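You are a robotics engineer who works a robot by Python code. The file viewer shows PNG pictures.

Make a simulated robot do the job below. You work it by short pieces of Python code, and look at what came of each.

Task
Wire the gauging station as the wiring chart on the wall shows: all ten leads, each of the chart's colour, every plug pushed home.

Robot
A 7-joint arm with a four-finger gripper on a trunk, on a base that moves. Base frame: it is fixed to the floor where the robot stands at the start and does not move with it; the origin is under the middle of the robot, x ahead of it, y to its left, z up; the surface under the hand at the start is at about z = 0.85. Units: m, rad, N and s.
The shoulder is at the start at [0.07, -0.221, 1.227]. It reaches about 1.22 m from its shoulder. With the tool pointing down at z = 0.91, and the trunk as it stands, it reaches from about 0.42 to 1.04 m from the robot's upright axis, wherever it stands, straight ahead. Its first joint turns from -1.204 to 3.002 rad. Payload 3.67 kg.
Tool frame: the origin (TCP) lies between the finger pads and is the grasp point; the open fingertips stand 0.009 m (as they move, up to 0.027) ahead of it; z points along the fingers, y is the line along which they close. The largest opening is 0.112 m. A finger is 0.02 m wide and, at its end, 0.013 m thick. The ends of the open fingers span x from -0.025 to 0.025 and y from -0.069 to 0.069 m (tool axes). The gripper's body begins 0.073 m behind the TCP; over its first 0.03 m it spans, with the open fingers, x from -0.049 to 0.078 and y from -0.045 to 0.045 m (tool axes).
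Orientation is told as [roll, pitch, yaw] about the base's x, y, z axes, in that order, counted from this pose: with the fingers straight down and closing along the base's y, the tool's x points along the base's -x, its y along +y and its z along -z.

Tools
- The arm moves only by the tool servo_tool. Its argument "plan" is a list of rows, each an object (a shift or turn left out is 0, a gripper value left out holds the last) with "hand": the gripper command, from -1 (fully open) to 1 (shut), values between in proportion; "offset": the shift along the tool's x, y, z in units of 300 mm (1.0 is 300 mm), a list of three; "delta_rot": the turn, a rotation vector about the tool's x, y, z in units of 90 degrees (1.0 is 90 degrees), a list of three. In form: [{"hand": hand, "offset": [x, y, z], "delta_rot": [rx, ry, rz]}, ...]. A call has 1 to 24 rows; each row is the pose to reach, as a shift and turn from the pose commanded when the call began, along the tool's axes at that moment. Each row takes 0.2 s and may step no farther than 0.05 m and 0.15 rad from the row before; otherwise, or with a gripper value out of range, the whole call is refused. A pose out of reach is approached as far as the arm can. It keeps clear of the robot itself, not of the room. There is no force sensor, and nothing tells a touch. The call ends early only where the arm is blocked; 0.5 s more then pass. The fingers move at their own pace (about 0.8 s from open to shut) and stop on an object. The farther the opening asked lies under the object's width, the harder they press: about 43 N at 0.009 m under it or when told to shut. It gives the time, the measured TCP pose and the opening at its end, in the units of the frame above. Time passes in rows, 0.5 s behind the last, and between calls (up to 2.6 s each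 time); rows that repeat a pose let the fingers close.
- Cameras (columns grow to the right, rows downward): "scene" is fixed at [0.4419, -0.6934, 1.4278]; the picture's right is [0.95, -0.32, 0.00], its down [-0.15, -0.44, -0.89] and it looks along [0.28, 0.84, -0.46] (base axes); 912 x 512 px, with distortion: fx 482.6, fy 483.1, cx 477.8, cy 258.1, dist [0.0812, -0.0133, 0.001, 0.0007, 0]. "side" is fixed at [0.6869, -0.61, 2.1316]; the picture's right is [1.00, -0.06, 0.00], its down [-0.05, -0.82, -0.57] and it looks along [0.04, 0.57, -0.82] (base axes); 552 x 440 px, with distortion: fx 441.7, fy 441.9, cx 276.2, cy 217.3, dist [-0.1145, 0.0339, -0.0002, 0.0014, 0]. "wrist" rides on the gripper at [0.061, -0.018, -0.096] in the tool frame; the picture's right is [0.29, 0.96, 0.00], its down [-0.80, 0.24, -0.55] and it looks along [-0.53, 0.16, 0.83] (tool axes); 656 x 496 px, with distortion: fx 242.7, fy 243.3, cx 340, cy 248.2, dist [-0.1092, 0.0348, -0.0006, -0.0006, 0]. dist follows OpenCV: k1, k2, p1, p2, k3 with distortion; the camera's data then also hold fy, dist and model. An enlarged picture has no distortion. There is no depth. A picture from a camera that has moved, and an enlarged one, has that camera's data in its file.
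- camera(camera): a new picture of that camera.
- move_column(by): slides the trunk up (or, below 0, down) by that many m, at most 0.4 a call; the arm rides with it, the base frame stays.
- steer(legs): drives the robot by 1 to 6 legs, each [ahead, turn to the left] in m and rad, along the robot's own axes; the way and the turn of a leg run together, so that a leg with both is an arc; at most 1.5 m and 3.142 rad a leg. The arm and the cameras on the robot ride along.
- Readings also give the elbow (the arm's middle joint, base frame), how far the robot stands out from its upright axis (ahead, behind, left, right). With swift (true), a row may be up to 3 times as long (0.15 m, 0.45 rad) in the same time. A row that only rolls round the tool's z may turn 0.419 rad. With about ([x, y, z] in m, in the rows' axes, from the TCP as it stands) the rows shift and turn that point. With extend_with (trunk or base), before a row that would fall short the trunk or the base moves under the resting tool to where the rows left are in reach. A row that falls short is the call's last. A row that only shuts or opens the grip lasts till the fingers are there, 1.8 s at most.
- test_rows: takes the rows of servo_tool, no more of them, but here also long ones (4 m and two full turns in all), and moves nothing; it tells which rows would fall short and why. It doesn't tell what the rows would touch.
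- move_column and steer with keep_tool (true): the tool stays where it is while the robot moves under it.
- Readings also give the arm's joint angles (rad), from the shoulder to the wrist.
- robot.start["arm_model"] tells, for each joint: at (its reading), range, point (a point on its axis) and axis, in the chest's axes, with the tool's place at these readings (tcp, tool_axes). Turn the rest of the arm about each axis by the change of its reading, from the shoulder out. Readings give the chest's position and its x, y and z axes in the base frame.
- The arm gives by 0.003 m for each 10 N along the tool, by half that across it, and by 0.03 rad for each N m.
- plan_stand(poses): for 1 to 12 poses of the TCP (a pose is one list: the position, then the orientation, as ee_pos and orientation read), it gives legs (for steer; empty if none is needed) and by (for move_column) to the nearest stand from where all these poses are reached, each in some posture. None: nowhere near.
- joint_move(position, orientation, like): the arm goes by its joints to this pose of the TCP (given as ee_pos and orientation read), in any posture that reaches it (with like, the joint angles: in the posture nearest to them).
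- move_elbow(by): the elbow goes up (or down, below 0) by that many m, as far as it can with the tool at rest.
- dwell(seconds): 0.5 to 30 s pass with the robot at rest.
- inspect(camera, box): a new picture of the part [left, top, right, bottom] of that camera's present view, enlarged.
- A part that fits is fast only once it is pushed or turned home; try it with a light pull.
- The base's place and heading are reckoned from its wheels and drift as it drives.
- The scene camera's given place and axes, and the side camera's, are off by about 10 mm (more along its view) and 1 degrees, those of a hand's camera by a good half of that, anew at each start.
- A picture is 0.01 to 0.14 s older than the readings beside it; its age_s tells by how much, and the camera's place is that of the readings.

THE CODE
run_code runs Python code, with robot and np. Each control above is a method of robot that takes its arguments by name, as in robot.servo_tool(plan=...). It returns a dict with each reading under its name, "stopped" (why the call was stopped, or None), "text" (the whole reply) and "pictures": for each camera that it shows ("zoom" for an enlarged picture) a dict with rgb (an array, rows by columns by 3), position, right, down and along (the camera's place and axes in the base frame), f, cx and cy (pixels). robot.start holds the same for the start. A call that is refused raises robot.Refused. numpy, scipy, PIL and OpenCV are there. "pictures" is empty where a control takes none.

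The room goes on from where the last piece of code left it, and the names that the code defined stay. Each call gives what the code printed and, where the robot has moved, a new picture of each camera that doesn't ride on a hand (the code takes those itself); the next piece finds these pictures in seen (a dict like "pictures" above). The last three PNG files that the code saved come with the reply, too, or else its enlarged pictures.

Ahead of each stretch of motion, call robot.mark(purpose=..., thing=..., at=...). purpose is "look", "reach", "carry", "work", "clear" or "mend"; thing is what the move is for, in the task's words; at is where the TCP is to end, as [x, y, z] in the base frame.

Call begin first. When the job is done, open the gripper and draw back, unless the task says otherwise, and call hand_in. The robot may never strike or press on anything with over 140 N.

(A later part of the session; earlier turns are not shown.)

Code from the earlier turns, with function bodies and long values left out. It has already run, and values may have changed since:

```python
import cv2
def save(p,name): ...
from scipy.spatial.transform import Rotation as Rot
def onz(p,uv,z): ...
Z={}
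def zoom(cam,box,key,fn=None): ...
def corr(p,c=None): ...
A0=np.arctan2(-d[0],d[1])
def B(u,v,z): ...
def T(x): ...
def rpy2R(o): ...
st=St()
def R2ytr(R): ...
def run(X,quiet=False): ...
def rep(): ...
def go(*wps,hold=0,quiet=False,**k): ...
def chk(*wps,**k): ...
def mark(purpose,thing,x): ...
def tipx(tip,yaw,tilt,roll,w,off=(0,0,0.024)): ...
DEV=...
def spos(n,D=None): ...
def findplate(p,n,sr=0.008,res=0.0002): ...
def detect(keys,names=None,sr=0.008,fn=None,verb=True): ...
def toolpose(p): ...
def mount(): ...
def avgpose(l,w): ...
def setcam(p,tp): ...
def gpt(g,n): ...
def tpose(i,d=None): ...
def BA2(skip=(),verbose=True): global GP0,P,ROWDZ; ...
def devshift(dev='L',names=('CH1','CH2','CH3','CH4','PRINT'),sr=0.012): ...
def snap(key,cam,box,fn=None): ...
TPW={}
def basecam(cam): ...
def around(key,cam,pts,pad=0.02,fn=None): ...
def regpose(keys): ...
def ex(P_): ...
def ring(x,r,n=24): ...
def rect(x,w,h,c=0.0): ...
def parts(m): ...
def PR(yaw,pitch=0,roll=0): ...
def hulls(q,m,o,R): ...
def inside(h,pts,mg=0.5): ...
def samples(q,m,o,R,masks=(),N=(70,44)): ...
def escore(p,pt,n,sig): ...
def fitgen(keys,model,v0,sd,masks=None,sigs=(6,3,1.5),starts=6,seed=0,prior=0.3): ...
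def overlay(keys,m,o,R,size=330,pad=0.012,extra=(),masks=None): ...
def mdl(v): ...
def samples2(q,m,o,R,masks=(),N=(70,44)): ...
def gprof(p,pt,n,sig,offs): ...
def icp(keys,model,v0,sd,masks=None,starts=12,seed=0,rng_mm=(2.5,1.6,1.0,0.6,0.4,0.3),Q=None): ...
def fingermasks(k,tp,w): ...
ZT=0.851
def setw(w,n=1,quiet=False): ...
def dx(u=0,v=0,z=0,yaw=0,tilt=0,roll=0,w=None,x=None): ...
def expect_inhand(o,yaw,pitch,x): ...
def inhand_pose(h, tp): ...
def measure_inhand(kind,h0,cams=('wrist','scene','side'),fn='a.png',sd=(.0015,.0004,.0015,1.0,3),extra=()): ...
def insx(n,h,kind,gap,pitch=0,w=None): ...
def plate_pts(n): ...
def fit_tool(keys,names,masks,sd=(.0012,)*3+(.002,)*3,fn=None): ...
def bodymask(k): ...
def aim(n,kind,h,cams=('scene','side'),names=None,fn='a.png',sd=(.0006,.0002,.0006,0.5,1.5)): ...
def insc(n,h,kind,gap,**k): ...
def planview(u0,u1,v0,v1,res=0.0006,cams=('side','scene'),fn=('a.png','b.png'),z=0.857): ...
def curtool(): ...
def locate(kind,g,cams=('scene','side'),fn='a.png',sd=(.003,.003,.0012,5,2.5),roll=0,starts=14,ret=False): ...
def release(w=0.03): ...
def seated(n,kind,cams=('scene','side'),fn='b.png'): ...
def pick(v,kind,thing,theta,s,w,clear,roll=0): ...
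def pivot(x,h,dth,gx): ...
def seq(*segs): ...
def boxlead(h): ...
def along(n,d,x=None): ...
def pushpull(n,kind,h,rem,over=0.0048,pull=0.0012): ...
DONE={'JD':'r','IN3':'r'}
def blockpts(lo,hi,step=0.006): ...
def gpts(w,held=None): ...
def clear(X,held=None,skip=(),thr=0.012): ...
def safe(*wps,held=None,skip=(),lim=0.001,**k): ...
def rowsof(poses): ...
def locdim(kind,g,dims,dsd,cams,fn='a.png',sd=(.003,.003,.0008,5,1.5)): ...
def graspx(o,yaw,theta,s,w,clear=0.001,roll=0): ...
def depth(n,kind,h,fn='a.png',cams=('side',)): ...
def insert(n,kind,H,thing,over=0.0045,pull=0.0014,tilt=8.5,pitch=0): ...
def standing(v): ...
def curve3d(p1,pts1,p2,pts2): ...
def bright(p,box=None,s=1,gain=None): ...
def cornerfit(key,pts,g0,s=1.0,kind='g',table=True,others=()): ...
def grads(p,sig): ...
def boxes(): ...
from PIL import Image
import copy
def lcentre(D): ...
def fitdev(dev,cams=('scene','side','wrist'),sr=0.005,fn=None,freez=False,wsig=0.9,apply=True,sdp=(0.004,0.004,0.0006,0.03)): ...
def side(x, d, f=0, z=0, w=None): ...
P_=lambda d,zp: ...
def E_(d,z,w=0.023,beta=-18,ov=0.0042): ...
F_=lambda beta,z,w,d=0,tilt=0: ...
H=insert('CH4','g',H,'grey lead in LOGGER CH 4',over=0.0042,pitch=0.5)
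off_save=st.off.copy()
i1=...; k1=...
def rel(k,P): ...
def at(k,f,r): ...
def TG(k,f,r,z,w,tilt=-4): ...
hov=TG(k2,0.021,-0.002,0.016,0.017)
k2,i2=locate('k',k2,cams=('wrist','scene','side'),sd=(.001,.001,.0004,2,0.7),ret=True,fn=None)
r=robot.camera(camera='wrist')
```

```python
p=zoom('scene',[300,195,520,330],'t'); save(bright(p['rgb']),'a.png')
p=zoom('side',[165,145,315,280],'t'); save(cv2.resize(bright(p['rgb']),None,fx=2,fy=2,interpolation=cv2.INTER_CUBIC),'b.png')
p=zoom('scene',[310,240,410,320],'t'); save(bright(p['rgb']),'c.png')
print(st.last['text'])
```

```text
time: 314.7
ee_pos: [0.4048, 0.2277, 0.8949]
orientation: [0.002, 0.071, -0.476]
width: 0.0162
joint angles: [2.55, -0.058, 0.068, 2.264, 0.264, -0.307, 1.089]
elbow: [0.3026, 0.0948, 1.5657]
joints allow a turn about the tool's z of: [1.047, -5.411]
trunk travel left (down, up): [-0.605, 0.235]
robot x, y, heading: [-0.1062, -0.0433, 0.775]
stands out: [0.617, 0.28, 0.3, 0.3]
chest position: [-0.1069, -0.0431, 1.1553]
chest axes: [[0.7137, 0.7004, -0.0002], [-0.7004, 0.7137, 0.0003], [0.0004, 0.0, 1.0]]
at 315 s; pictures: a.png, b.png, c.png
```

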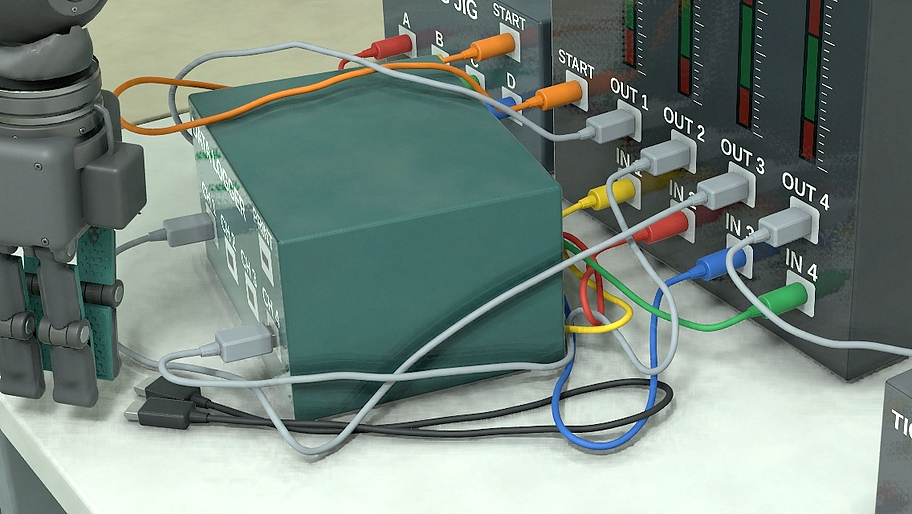

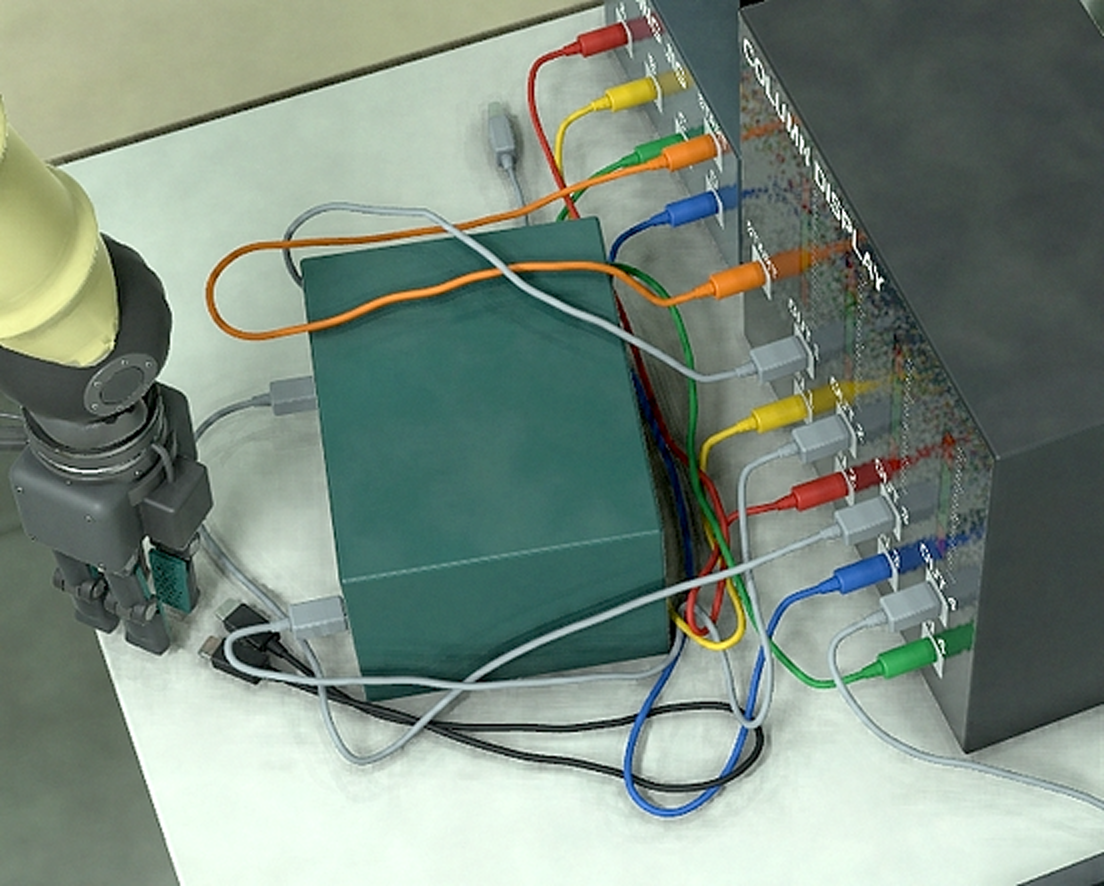

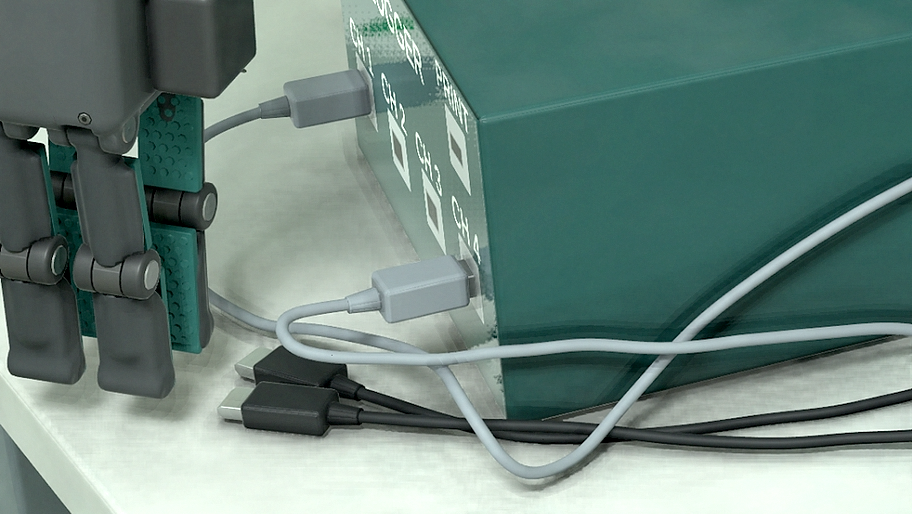

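```python
p=zoom('scene',[300,195,520,330],'t'); pc=corr(p)
c1=T(onz(pc,(278,242),0.967)); c2=T(onz(pc,(190,95),0.967)); c3=T(onz(pc,(561,183),0.967)); print(c1,c2,c3,T(onz(pc,(295,418),ZT)))
yl=np.arctan2(-(c2[0]-c1[0]),c2[1]-c1[1]); print(np.degrees(yl))
DEV['L2']=copy.deepcopy(DEV['L'])
DEV['L']['yaw']=yl+A0; DEV['L']['o']=B(c1[0]-0.033*np.sin(yl),c1[1]+0.033*np.cos(yl),0.8928)
D=fitdev('L',cams=('scene','wrist'),sr=0.009,fn='c.png'); D=fitdev('L',cams=('scene','wrist'),sr=0.004,fn='c.png')
ims=[seated(n,DONE[n],fn=None) for n in ('CH1','CH4','OUT1','OUT2','OUT3','OUT4')]; save(np.vstack([np.hstack(ims[i:i+2]) for i in (0,2,4)]),'a.png')
ims=[seated(n,DONE[n],fn=None) for n in ('IN1','IN2','IN3','IN4','DS','JS')]+[np.hstack([seated(n,DONE[n],cams=('side',),fn=None) for n in pr]) for pr in (('JA','JB'),('JC','JD'))]; save(np.vstack([np.hstack(ims[i:i+2]) for i in (0,2,4,6)]),'b.png')
```

```text
[ 0.5491 -0.0074  0.967 ] [0.5939 0.1939 0.967 ] [ 0.7063 -0.0374  0.967 ] [0.5532 0.0024 0.851 ]
-12.566736047831043
L [('scene', 'CH3'), ('scene', 'CH2'), ('scene', 'PRINT'), ('wrist', 'CH1')]
 o [0.5554 0.0237 0.8929] yaw -12.20 shift mm [-0.87 -1.12  0.12] sd [0.38 0.74 0.44] 0.20 deg wrist off [0.3 0.6 0.8] rms 0.1
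 logger from start mm [-65.2   6.9]
L [('scene', 'CH3'), ('scene', 'CH2'), ('scene', 'PRINT'), ('wrist', 'CH1')]
 o [0.5553 0.0236 0.893 ] yaw -12.19 shift mm [-0.07 -0.14  0.1 ] sd [0.38 0.74 0.44] 0.20 deg wrist off [0.4 0.5 0.8] rms 0.1
 logger from start mm [-65.2   6.7]
CH1 seated mm [-0.4   0.05  0.  ] [-0.5 -0.3] [-60.5, -60.3] sd 0.14
CH4 seated mm [-2.65 -0.17  0.04] [ 0.4 -0.2] [-63.6, -63.2] sd 0.12
OUT1 seated mm [-0.73 -0.05  0.01] [-0.2  0.1] [-73.3, -73.2] sd 0.16
OUT2 seated mm [-0.47 -0.01  0.04] [0.3 0.2] [-79.5, -79.5] sd 0.15
OUT3 seated mm [-0.6  -0.03  0.09] [-0.1  0.1] [-76.3, -76.3] sd 0.16
OUT4 seated mm [-0.6  -0.11 -0.01] [-0.2 -0.3] [-71.7, -71.7] sd 0.16
IN1 seated mm [-0.64 -0.1   0.02] [-0.  -0.4] [-114.5, -114.3] sd 0.13
IN2 seated mm [-0.53 -0.04 -0.05] [-0.8 -0.7] [-107.1, -107.1] sd 0.13
IN3 seated mm [-0.52 -0.19  0.02] [ 0.1 -0.2] [-110.8, -110.6] sd 0.13
IN4 seated mm [-0.44 -0.21  0.  ] [-0.4 -0.6] [-109.7, -109.7] sd 0.14
DS seated mm [-0.56 -0.    0.05] [-0.4 -0.6] [-119.7, -119.2] sd 0.12
JS seated mm [-0.6  -0.03 -0.07] [0.1 0.1] [-119.8, -119.6] sd 0.12
JA seated mm [-0.6  -0.15 -0.14] [-0.1 -0.1] [-58.7, -58.6] sd 0.16
JB seated mm [-0.63 -0.11 -0.1 ] [-0. -0.] [-59.7, -59.6] sd 0.16
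JC seated mm [-0.45 -0.13 -0.11] [0.7 0.6] [-48.4, -48.4] sd 0.2
JD seated mm [-0.55 -0.07 -0.06] [-0.2 -0.2] [-58.4, -58.4] sd 0.17
at 315 s; pictures: c.png, a.png, b.png
```

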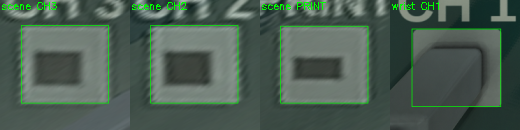

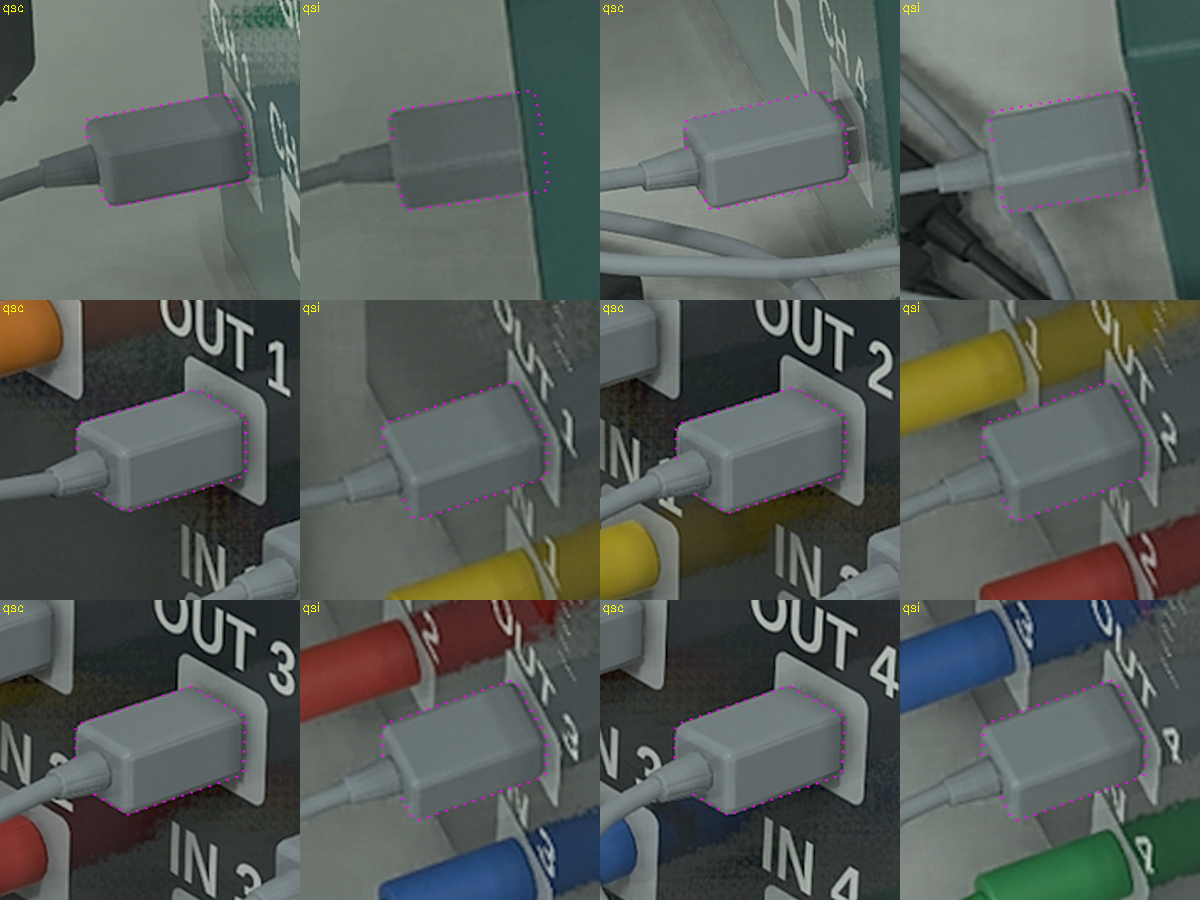

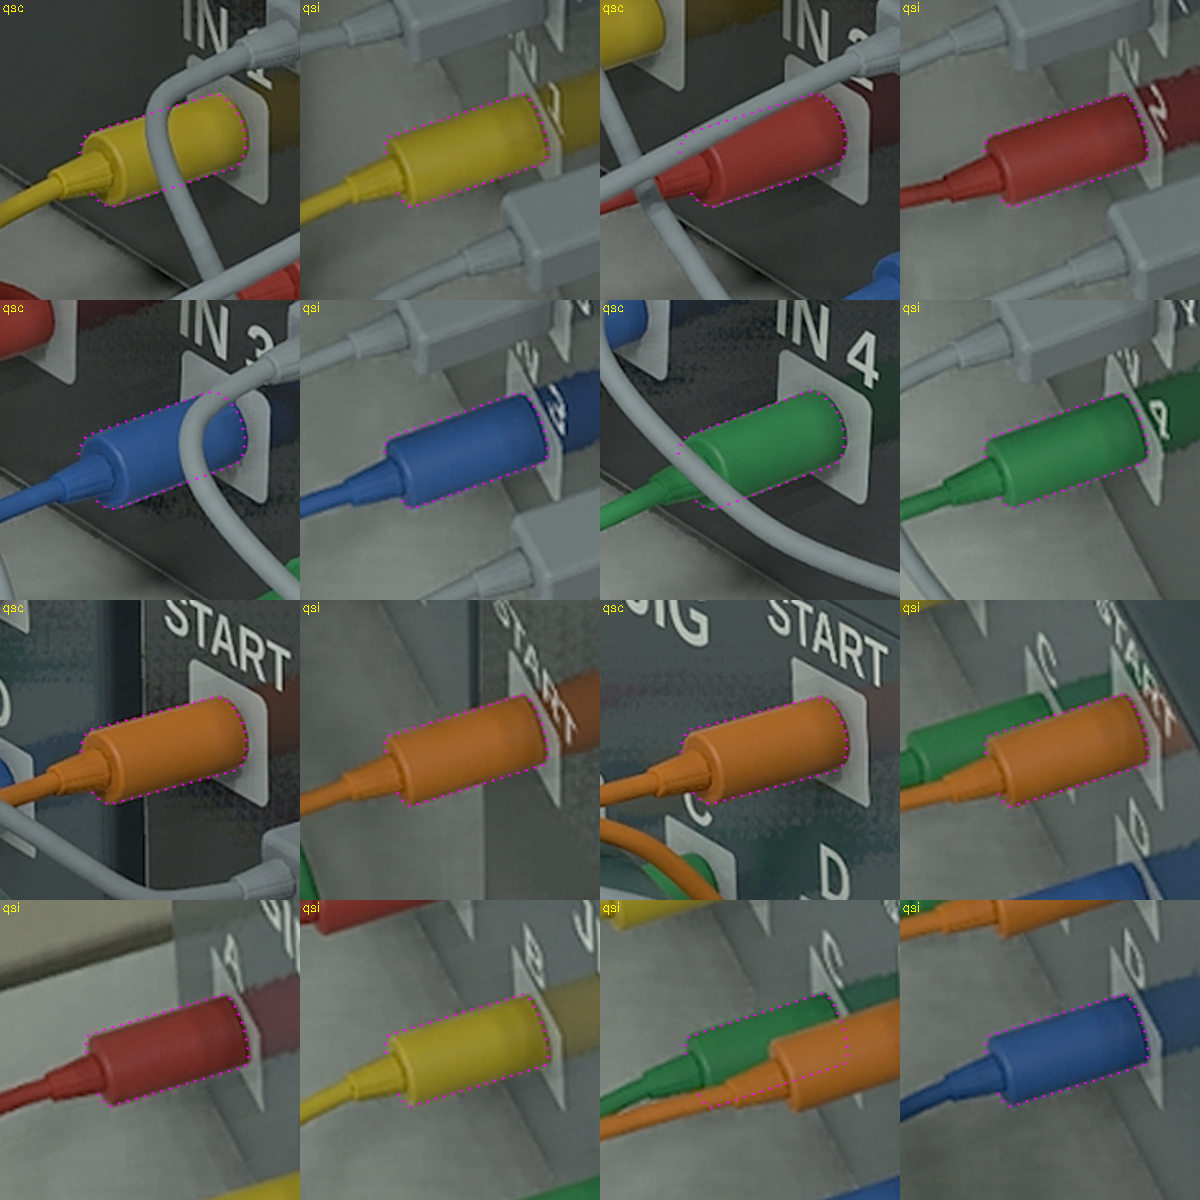

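```python
DONE.pop('CH4',None)
yl=np.degrees(DEV['L']['yaw']-A0); a=np.radians(yl); fn_=np.array([np.cos(a),np.sin(a),0]); lf=np.array([-np.sin(a),np.cos(a),0])
s4=T(spos('CH4')); cen=lcentre(DEV['L']); cor=cen+0.125*lf
def PUSH(ang,gap):
    Rz=Rot.from_euler('z',ang,degrees=True).as_matrix(); tip=s4-gap*fn_+[0,0,-0.0035]; tip=cor+Rz@(tip-cor)
    x=tipx(tip,yl+ang,4,0,0.03,off=(-0.025,0,0.0259)); x[:3]-=[-0.001,0.0003,0.0002]; return x
x0=PUSH(0,0.005); print(x0,PUSH(12,-0.0045))
mark('mend','data logger',x0)
safe(dx(z=0.04,w=0.026),dx(z=0.04,u=-0.008,x=x0),x0,blend=0.02)
p=zoom('scene',[310,240,430,325],'t'); save(bright(p['rgb']),'b.png')
r=robot.camera(camera='wrist'); Image.fromarray(bright(r['pictures']['wrist']['rgb'])).resize((1312,992),Image.LANCZOS).save('c.png')
```

```text
[  0.5253   0.03     0.9134 -12.1935   4.       0.       0.03  ] [ 0.5732  0.0023  0.9134 -0.1935  4.      0.      0.03  ]
clear {'fing/L': (3.9, 7)} | every row is in reach
t 316.9 cmd [  0.5253   0.03     0.9134 -12.1935   4.       0.       0.03  ] err mm [-0.4  1.6  1.3] deg [-0.08 -0.28 -0.06] w 0.0298 q [ 2.57 -0.01 -0.02  2.22 -0.07 -0.3   0.71] cz 1.1552
at 317 s; pictures: scene, side, b.png, c.png
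```

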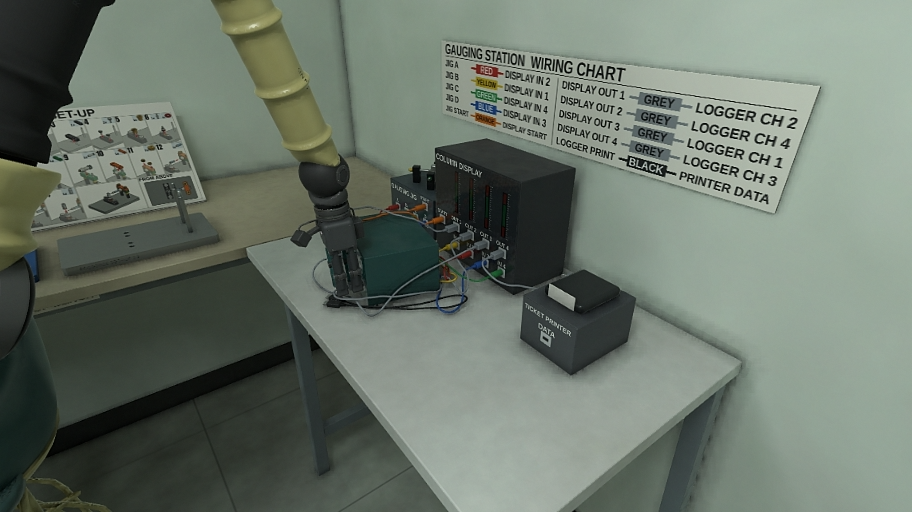

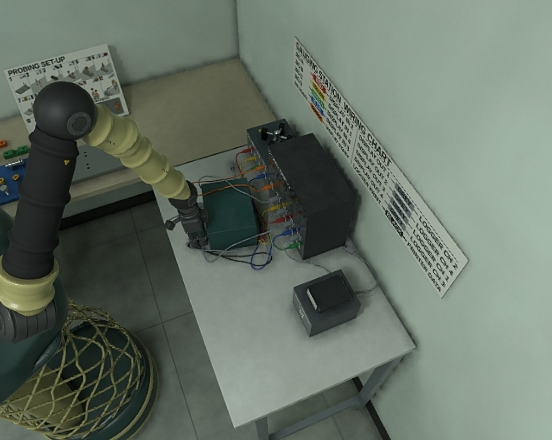

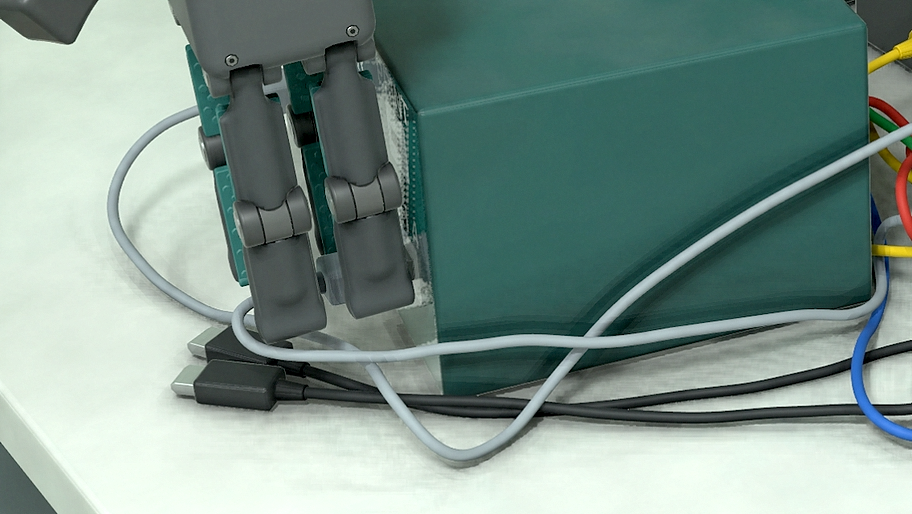

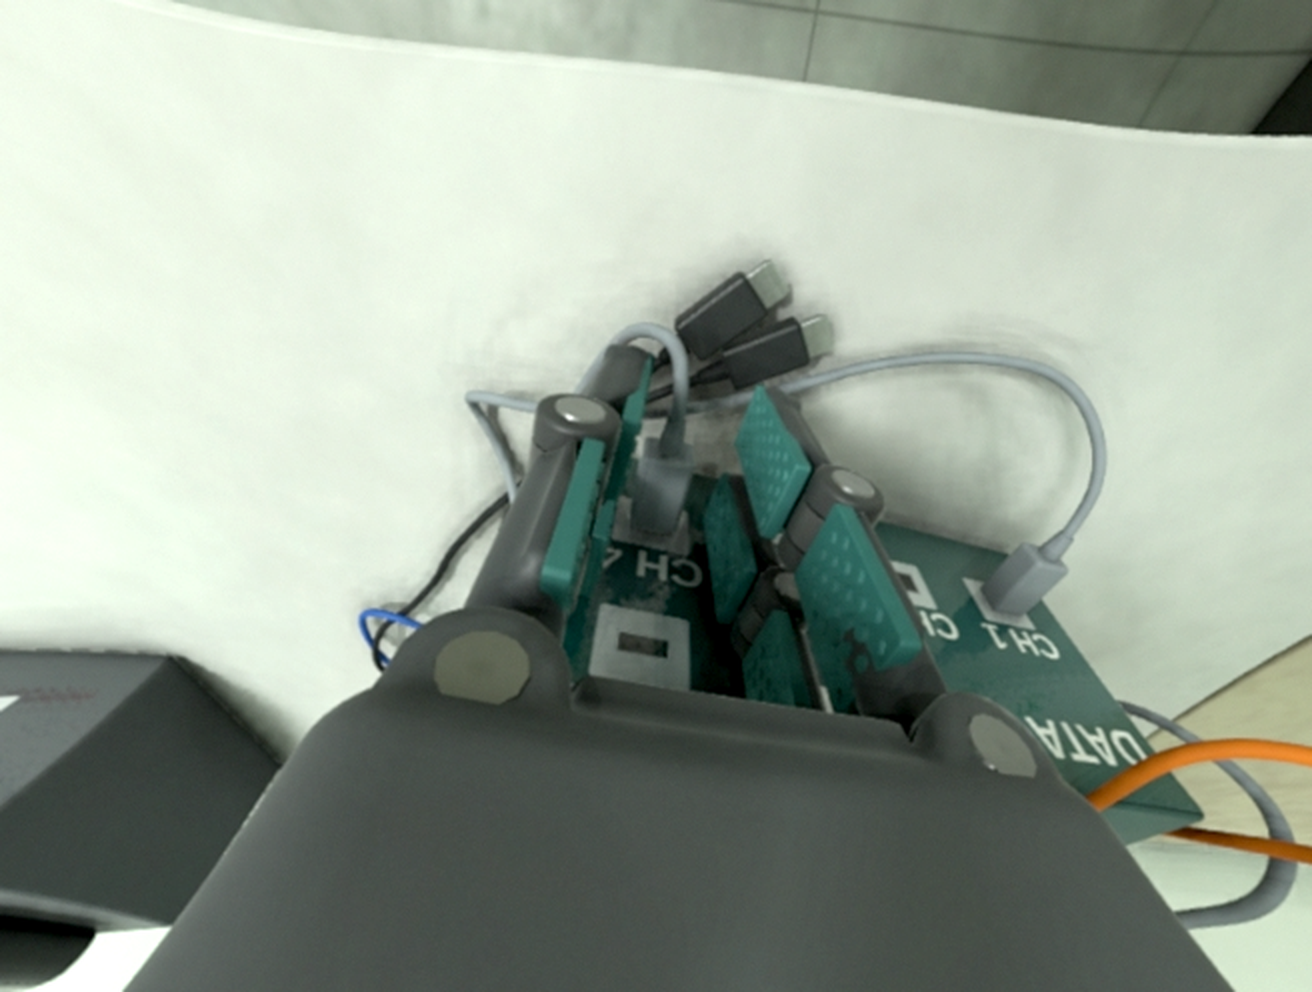

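```python
wps=[PUSH(0,-0.004)]+[PUSH(a_,-0.0045) for a_ in (3,6,9,12)]
mark('mend','data logger',wps[-1]); go(*wps,v=0.01,blend=0.002,ramp=2)
Rz=Rot.from_euler('z',12,degrees=True).as_matrix()
DEV['L3']=copy.deepcopy(DEV['L']); DEV['L']['o']=B(*(cor+Rz@(s4-cor))); DEV['L']['yaw']+=np.radians(12)
p=zoom('wrist',[300,220,380,280],'t'); TPW['t%.1f'%st.last['time']]=avgpose([toolpose(p),(np.array(st.last['ee_pos']),rpy2R(st.last['orientation']))],[1,1])
D=fitdev('L',sr=0.009,fn='a.png')
p=zoom('scene',[310,215,510,328],'t'); save(bright(p['rgb']),'b.png')
r=robot.camera(camera='wrist'); Image.fromarray(bright(r['pictures']['wrist']['rgb'])).resize((1312,992),Image.LANCZOS).save('c.png')
```

```text
t 319.0 cmd [ 0.5732  0.0023  0.9134 -0.1935  4.      0.      0.03  ] err mm [-6.5 -0.4  0.9] deg [ 0.23 -1.02 -0.17] w 0.0298 q [ 2.54  0.11 -0.05  2.14 -0.23 -0.36  0.55] cz 1.1567
L [('wrist', 'PRINT')]
 o [0.592  0.0018 0.8929] yaw -0.19 shift mm [-2.49 -0.72 -0.08] sd [1.54 0.94 0.59] 1.72 deg wrist off [0.1 0.  0.2] rms 0.03
 logger from start mm [-41.7   3.2]
at 319 s; pictures: scene, side, a.png, b.png, c.png
```

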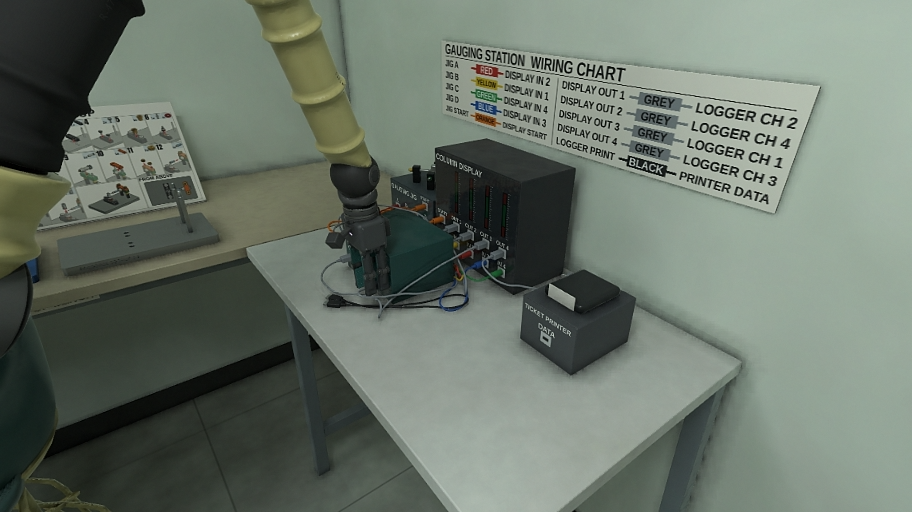

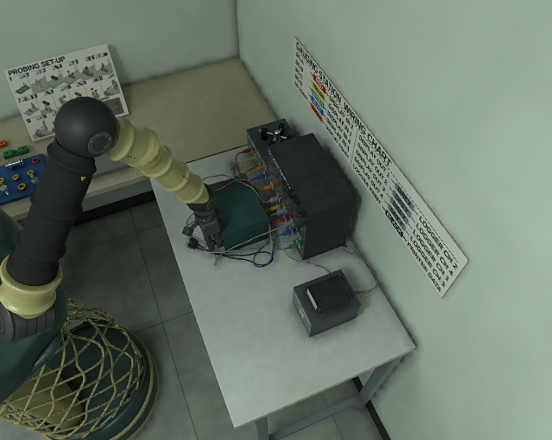

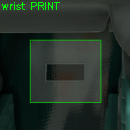

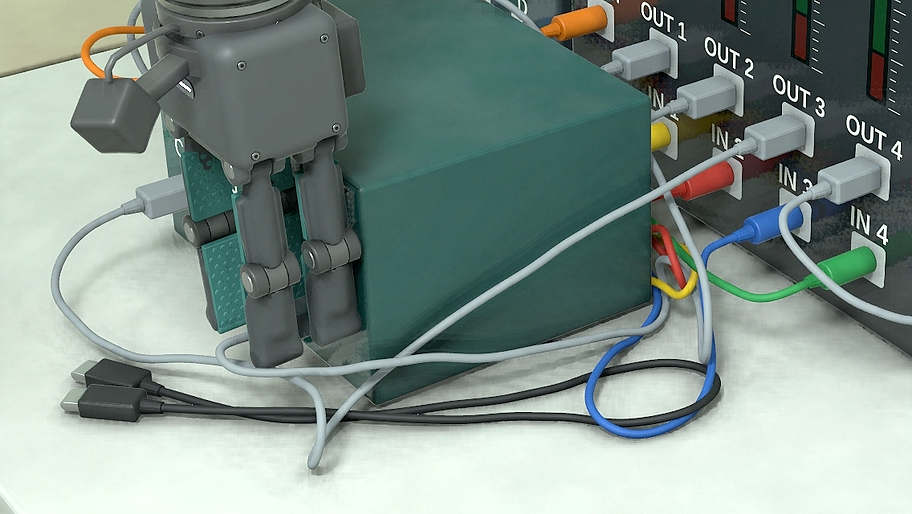

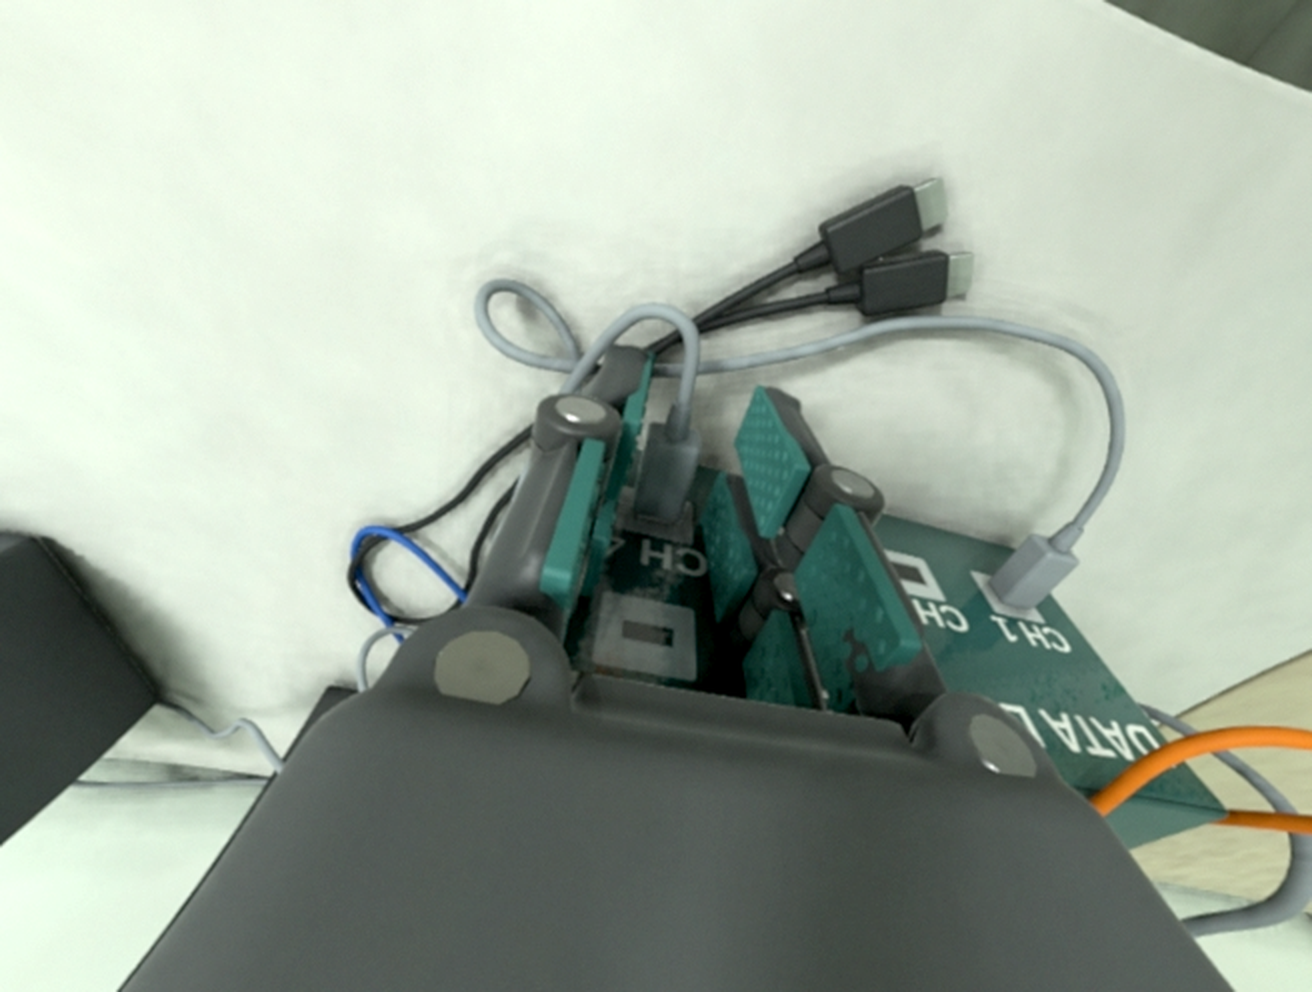

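```python
p=zoom('scene',[310,215,510,328],'t'); pc=corr(p)
c1=T(onz(pc,(358,191),0.967)); c3=T(onz(pc,(649,97),0.967)); b1=T(onz(pc,(376,406),ZT)); b3=T(onz(pc,(651,303),ZT)); print(c1,c3,b1,b3,np.degrees(np.arctan2(c3[1]-c1[1],c3[0]-c1[0])),np.degrees(np.arctan2(b3[1]-b1[1],b3[0]-b1[0])))
a1=locate('g',np.r_[T(spos('CH1'))+[-0.0005,0,0],0,0],cams=('scene','side','wrist'),sd=(.002,.001,.0003,1,0.5)); print(T(spos('CH1')))
s4=T(spos('CH4')); print(np.degrees(np.arctan2(-(a1[0]+0.0004-s4[0]),a1[1]-s4[1])))
```

```text
[ 0.5919 -0.0308  0.967 ] [ 0.7509 -0.0292  0.967 ] [ 0.5953 -0.0267  0.851 ] [ 0.7527 -0.0282  0.851 ] 0.5661880706617839 -0.5325958857505843
plug [ 0.5917  0.1452  0.8929 -0.3808 -0.1752] [-57.9, -57.9, -57.8, -57.7, -57.7] sd [0.2  0.37 0.24] [0.5 0.4]
[0.5925 0.1456 0.8929]
-0.06481891547878915
at 319 s; pictures: a.png
```

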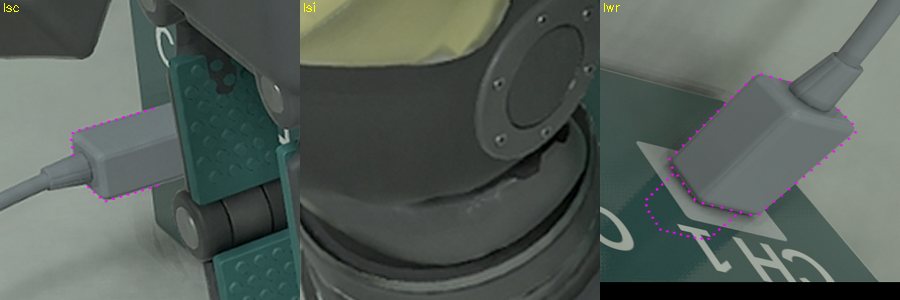

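```python
DEV['L']['yaw']=np.radians(-0.06)+A0
st.off=np.array([-0.0008,0.0002,0.0006]); st.doff=np.zeros(3)
o4=T(spos('CH4'))+[-0.0026,0,0]
xg=tipx(o4+[-0.0075,0,-0.0038],-0.06,2,0,0.03,off=(-0.025,0,0.0259)); H=expect_inhand(o4,-0.06,0,xg); xg[:3]-=st.off; print(xg,H)
mark('mend','grey lead in LOGGER CH 4',xg); go(xg,v=0.008,ramp=1.2); setw(0.005,quiet=True); print(st.last['width'])
e0=depth('CH4','g',H); off0=T(TPW[Z['hw']['pid']][0]-st.p)
mark('work','grey lead in LOGGER CH 4',along('CH4',0.0064)); go(along('CH4',0.0022+0.0042),v=0.004,ramp=1.2)
e1=depth('CH4','g',H); defl=-(T(TPW[Z['hw']['pid']][0]-st.p)-off0)[0]; print('defl',defl)
p=snap('t','wrist',[270,215,400,350]); save(bright(p['rgb']),'c.png')
```

```text
[ 0.5568  0.0016  0.9136 -0.06    2.      0.      0.03  ] [-0.0326  0.      0.0224  0.      2.    ]
t 320.1 cmd [ 0.5568  0.0016  0.9136 -0.06    2.      0.      0.03  ] err mm [-0.5  0.3  0.2] deg [-0.17 -0.11  0.17] w 0.0298 q [ 2.56  0.12 -0.04  2.16 -0.23 -0.36  0.55] cz 1.1566
0.0165
tool fit: true-cmd mm [-1.4  0.5  0.9] deg [0.02 0.02 0.16] inliers 45 / 58
body front - socket mm (in,left,up) [-3.16  0.37  0.34]
t 321.6 cmd [ 0.5632  0.0016  0.9136 -0.06    2.      0.      0.005 ] err mm [-3.8  0.7  1.1] deg [-0.07 -0.4  -0.11] w 0.0159 q [ 2.55  0.12 -0.04  2.15 -0.23 -0.37  0.55] cz 1.157
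tool fit: true-cmd mm [-5.1  0.5  1.3] deg [-0.1  -0.39  0.04] inliers 44 / 59
body front - socket mm (in,left,up) [-0.63  0.21  0.43]
defl 0.003714208104244907
at 322 s; pictures: scene, side, c.png
```

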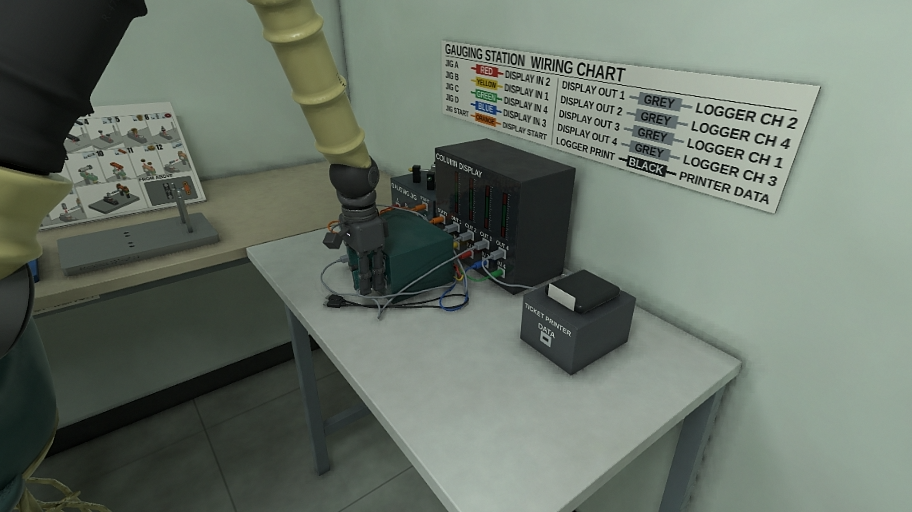

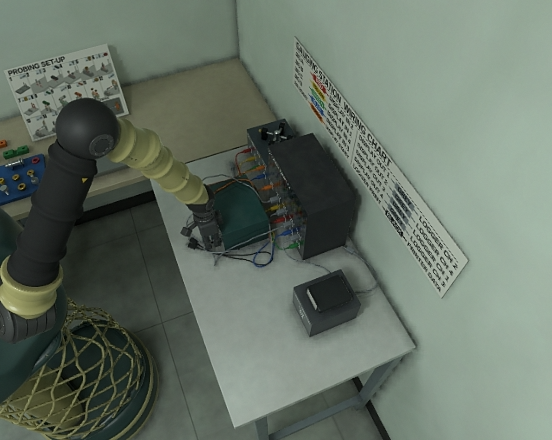

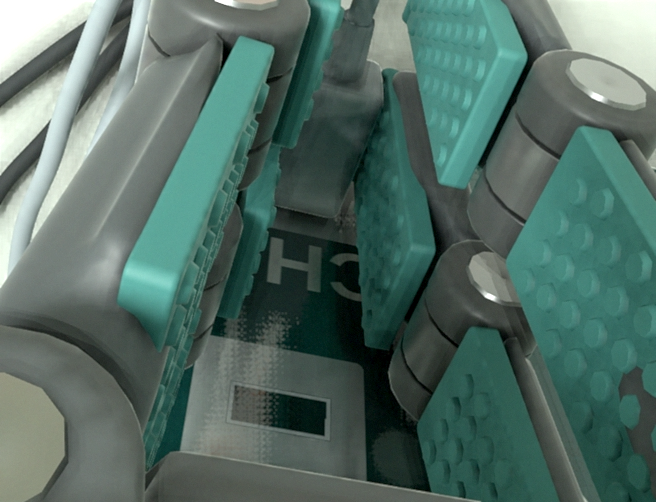

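```python
go(along('CH4',-(defl+0.0014)),v=0.006,ramp=1,quiet=True); e2=depth('CH4','g',H)
if e2[0]>e1[0]-0.0006:
    DONE['CH4']='g'; print('holds')
    mark('clear','grey lead',dx(z=0.04)); release(0.027); go(dx(z=0.038,u=-0.002),v=0.02,ramp=1.2)
    im=seated('CH4','g',fn='a.png'); D=fitdev('L',sr=0.005)
    p=zoom('scene',[310,235,450,328],'t'); save(bright(p['rgb']),'b.png')
    r=robot.camera(camera='wrist'); Image.fromarray(bright(r['pictures']['wrist']['rgb'])).resize((1312,992),Image.LANCZOS).save('c.png')
```

```text
tool fit: true-cmd mm [-0.1  0.4  1. ] deg [-0.15  0.04  0.13] inliers 42 / 59
body front - socket mm (in,left,up) [-0.57  0.2   0.41]
holds
t 324.2 cmd [ 0.5561  0.0016  0.9516 -0.06    2.      0.      0.027 ] err mm [ 0.8  0.2 -0.4] deg [-0.17  0.46  0.29] w 0.0271 q [ 2.63  0.12 -0.04  2.17 -0.22 -0.42  0.54] cz 1.1565
CH4 seated mm [-0.82  0.09  0.27] [-0.4 -0.9] [-47.6, -47.4] sd 0.14
L [('wrist', 'CH1')]
 o [0.5918 0.0011 0.8929] yaw 0.01 shift mm [-0.14 -0.72 -0.02] sd [2.98 1.35 0.59] 1.19 deg wrist off [0. 0. 0.] rms 0.01
 logger from start mm [-42.1   2.7]
at 324 s; pictures: scene, side, a.png, b.png, c.png
```

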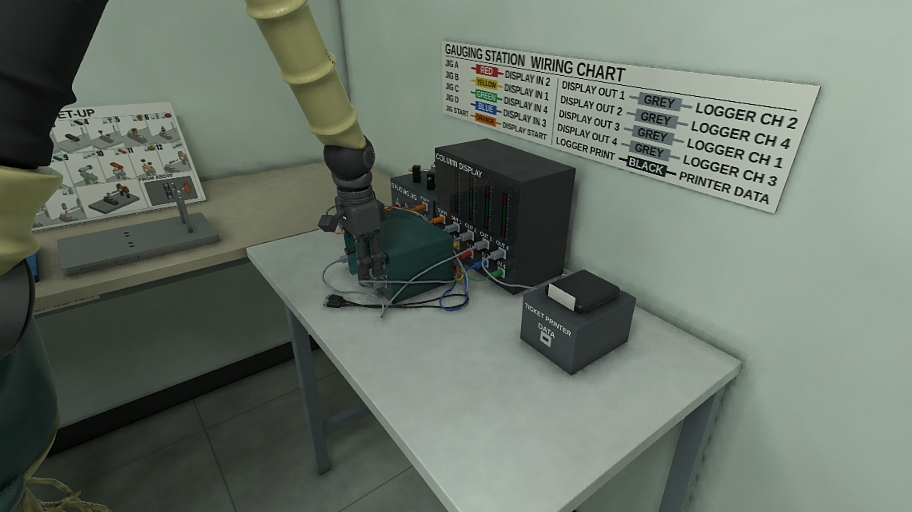

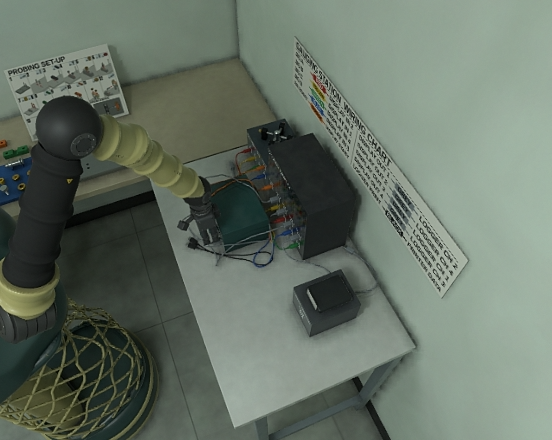

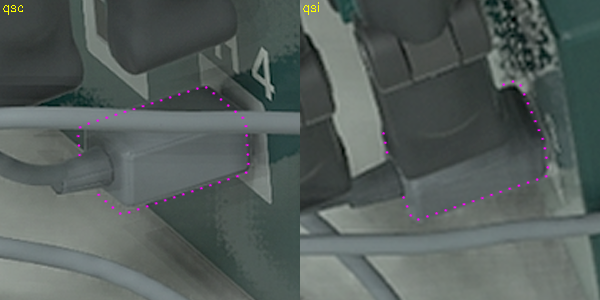

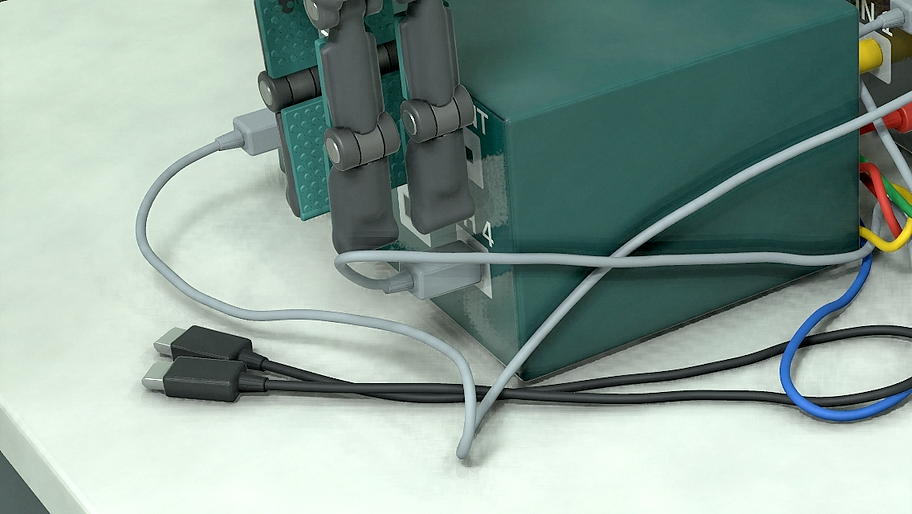

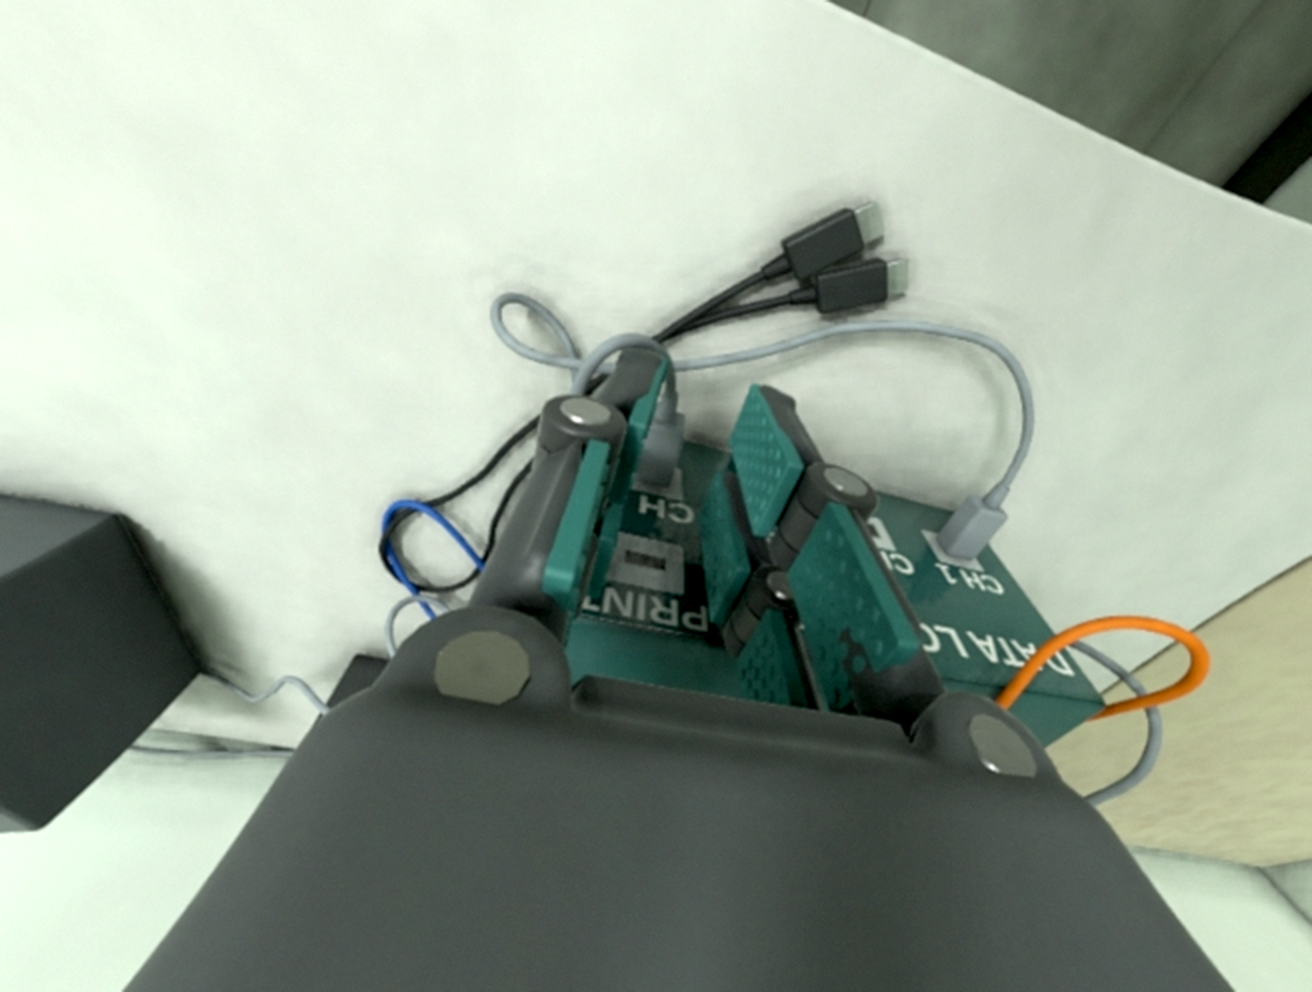

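```python
mark('clear','grey lead',dx(z=0.028)); go(dx(z=0.028,u=0.002,v=-0.003),v=0.012,ramp=1.2)
im=seated('CH4','g',fn='a.png')
p=zoom('scene',[310,225,450,318],'t'); save(bright(p['rgb']),'b.png')
r=robot.camera(camera='wrist'); Image.fromarray(bright(r['pictures']['wrist']['rgb'])).resize((1312,992),Image.LANCZOS).save('c.png')
```

```text
t 325.4 cmd [ 0.5581 -0.0014  0.9796 -0.06    2.      0.      0.027 ] err mm [-1.4  0.5 -0.7] deg [-0.24  0.12  0.06] w 0.0271 q [ 2.68  0.12 -0.05  2.16 -0.21 -0.48  0.53] cz 1.1565
CH4 seated mm [-0.5   0.14  0.31] [ 0.  -0.7] [-53.8, -53.8] sd 0.16
at 325 s; pictures: scene, side, a.png, b.png, c.png
```

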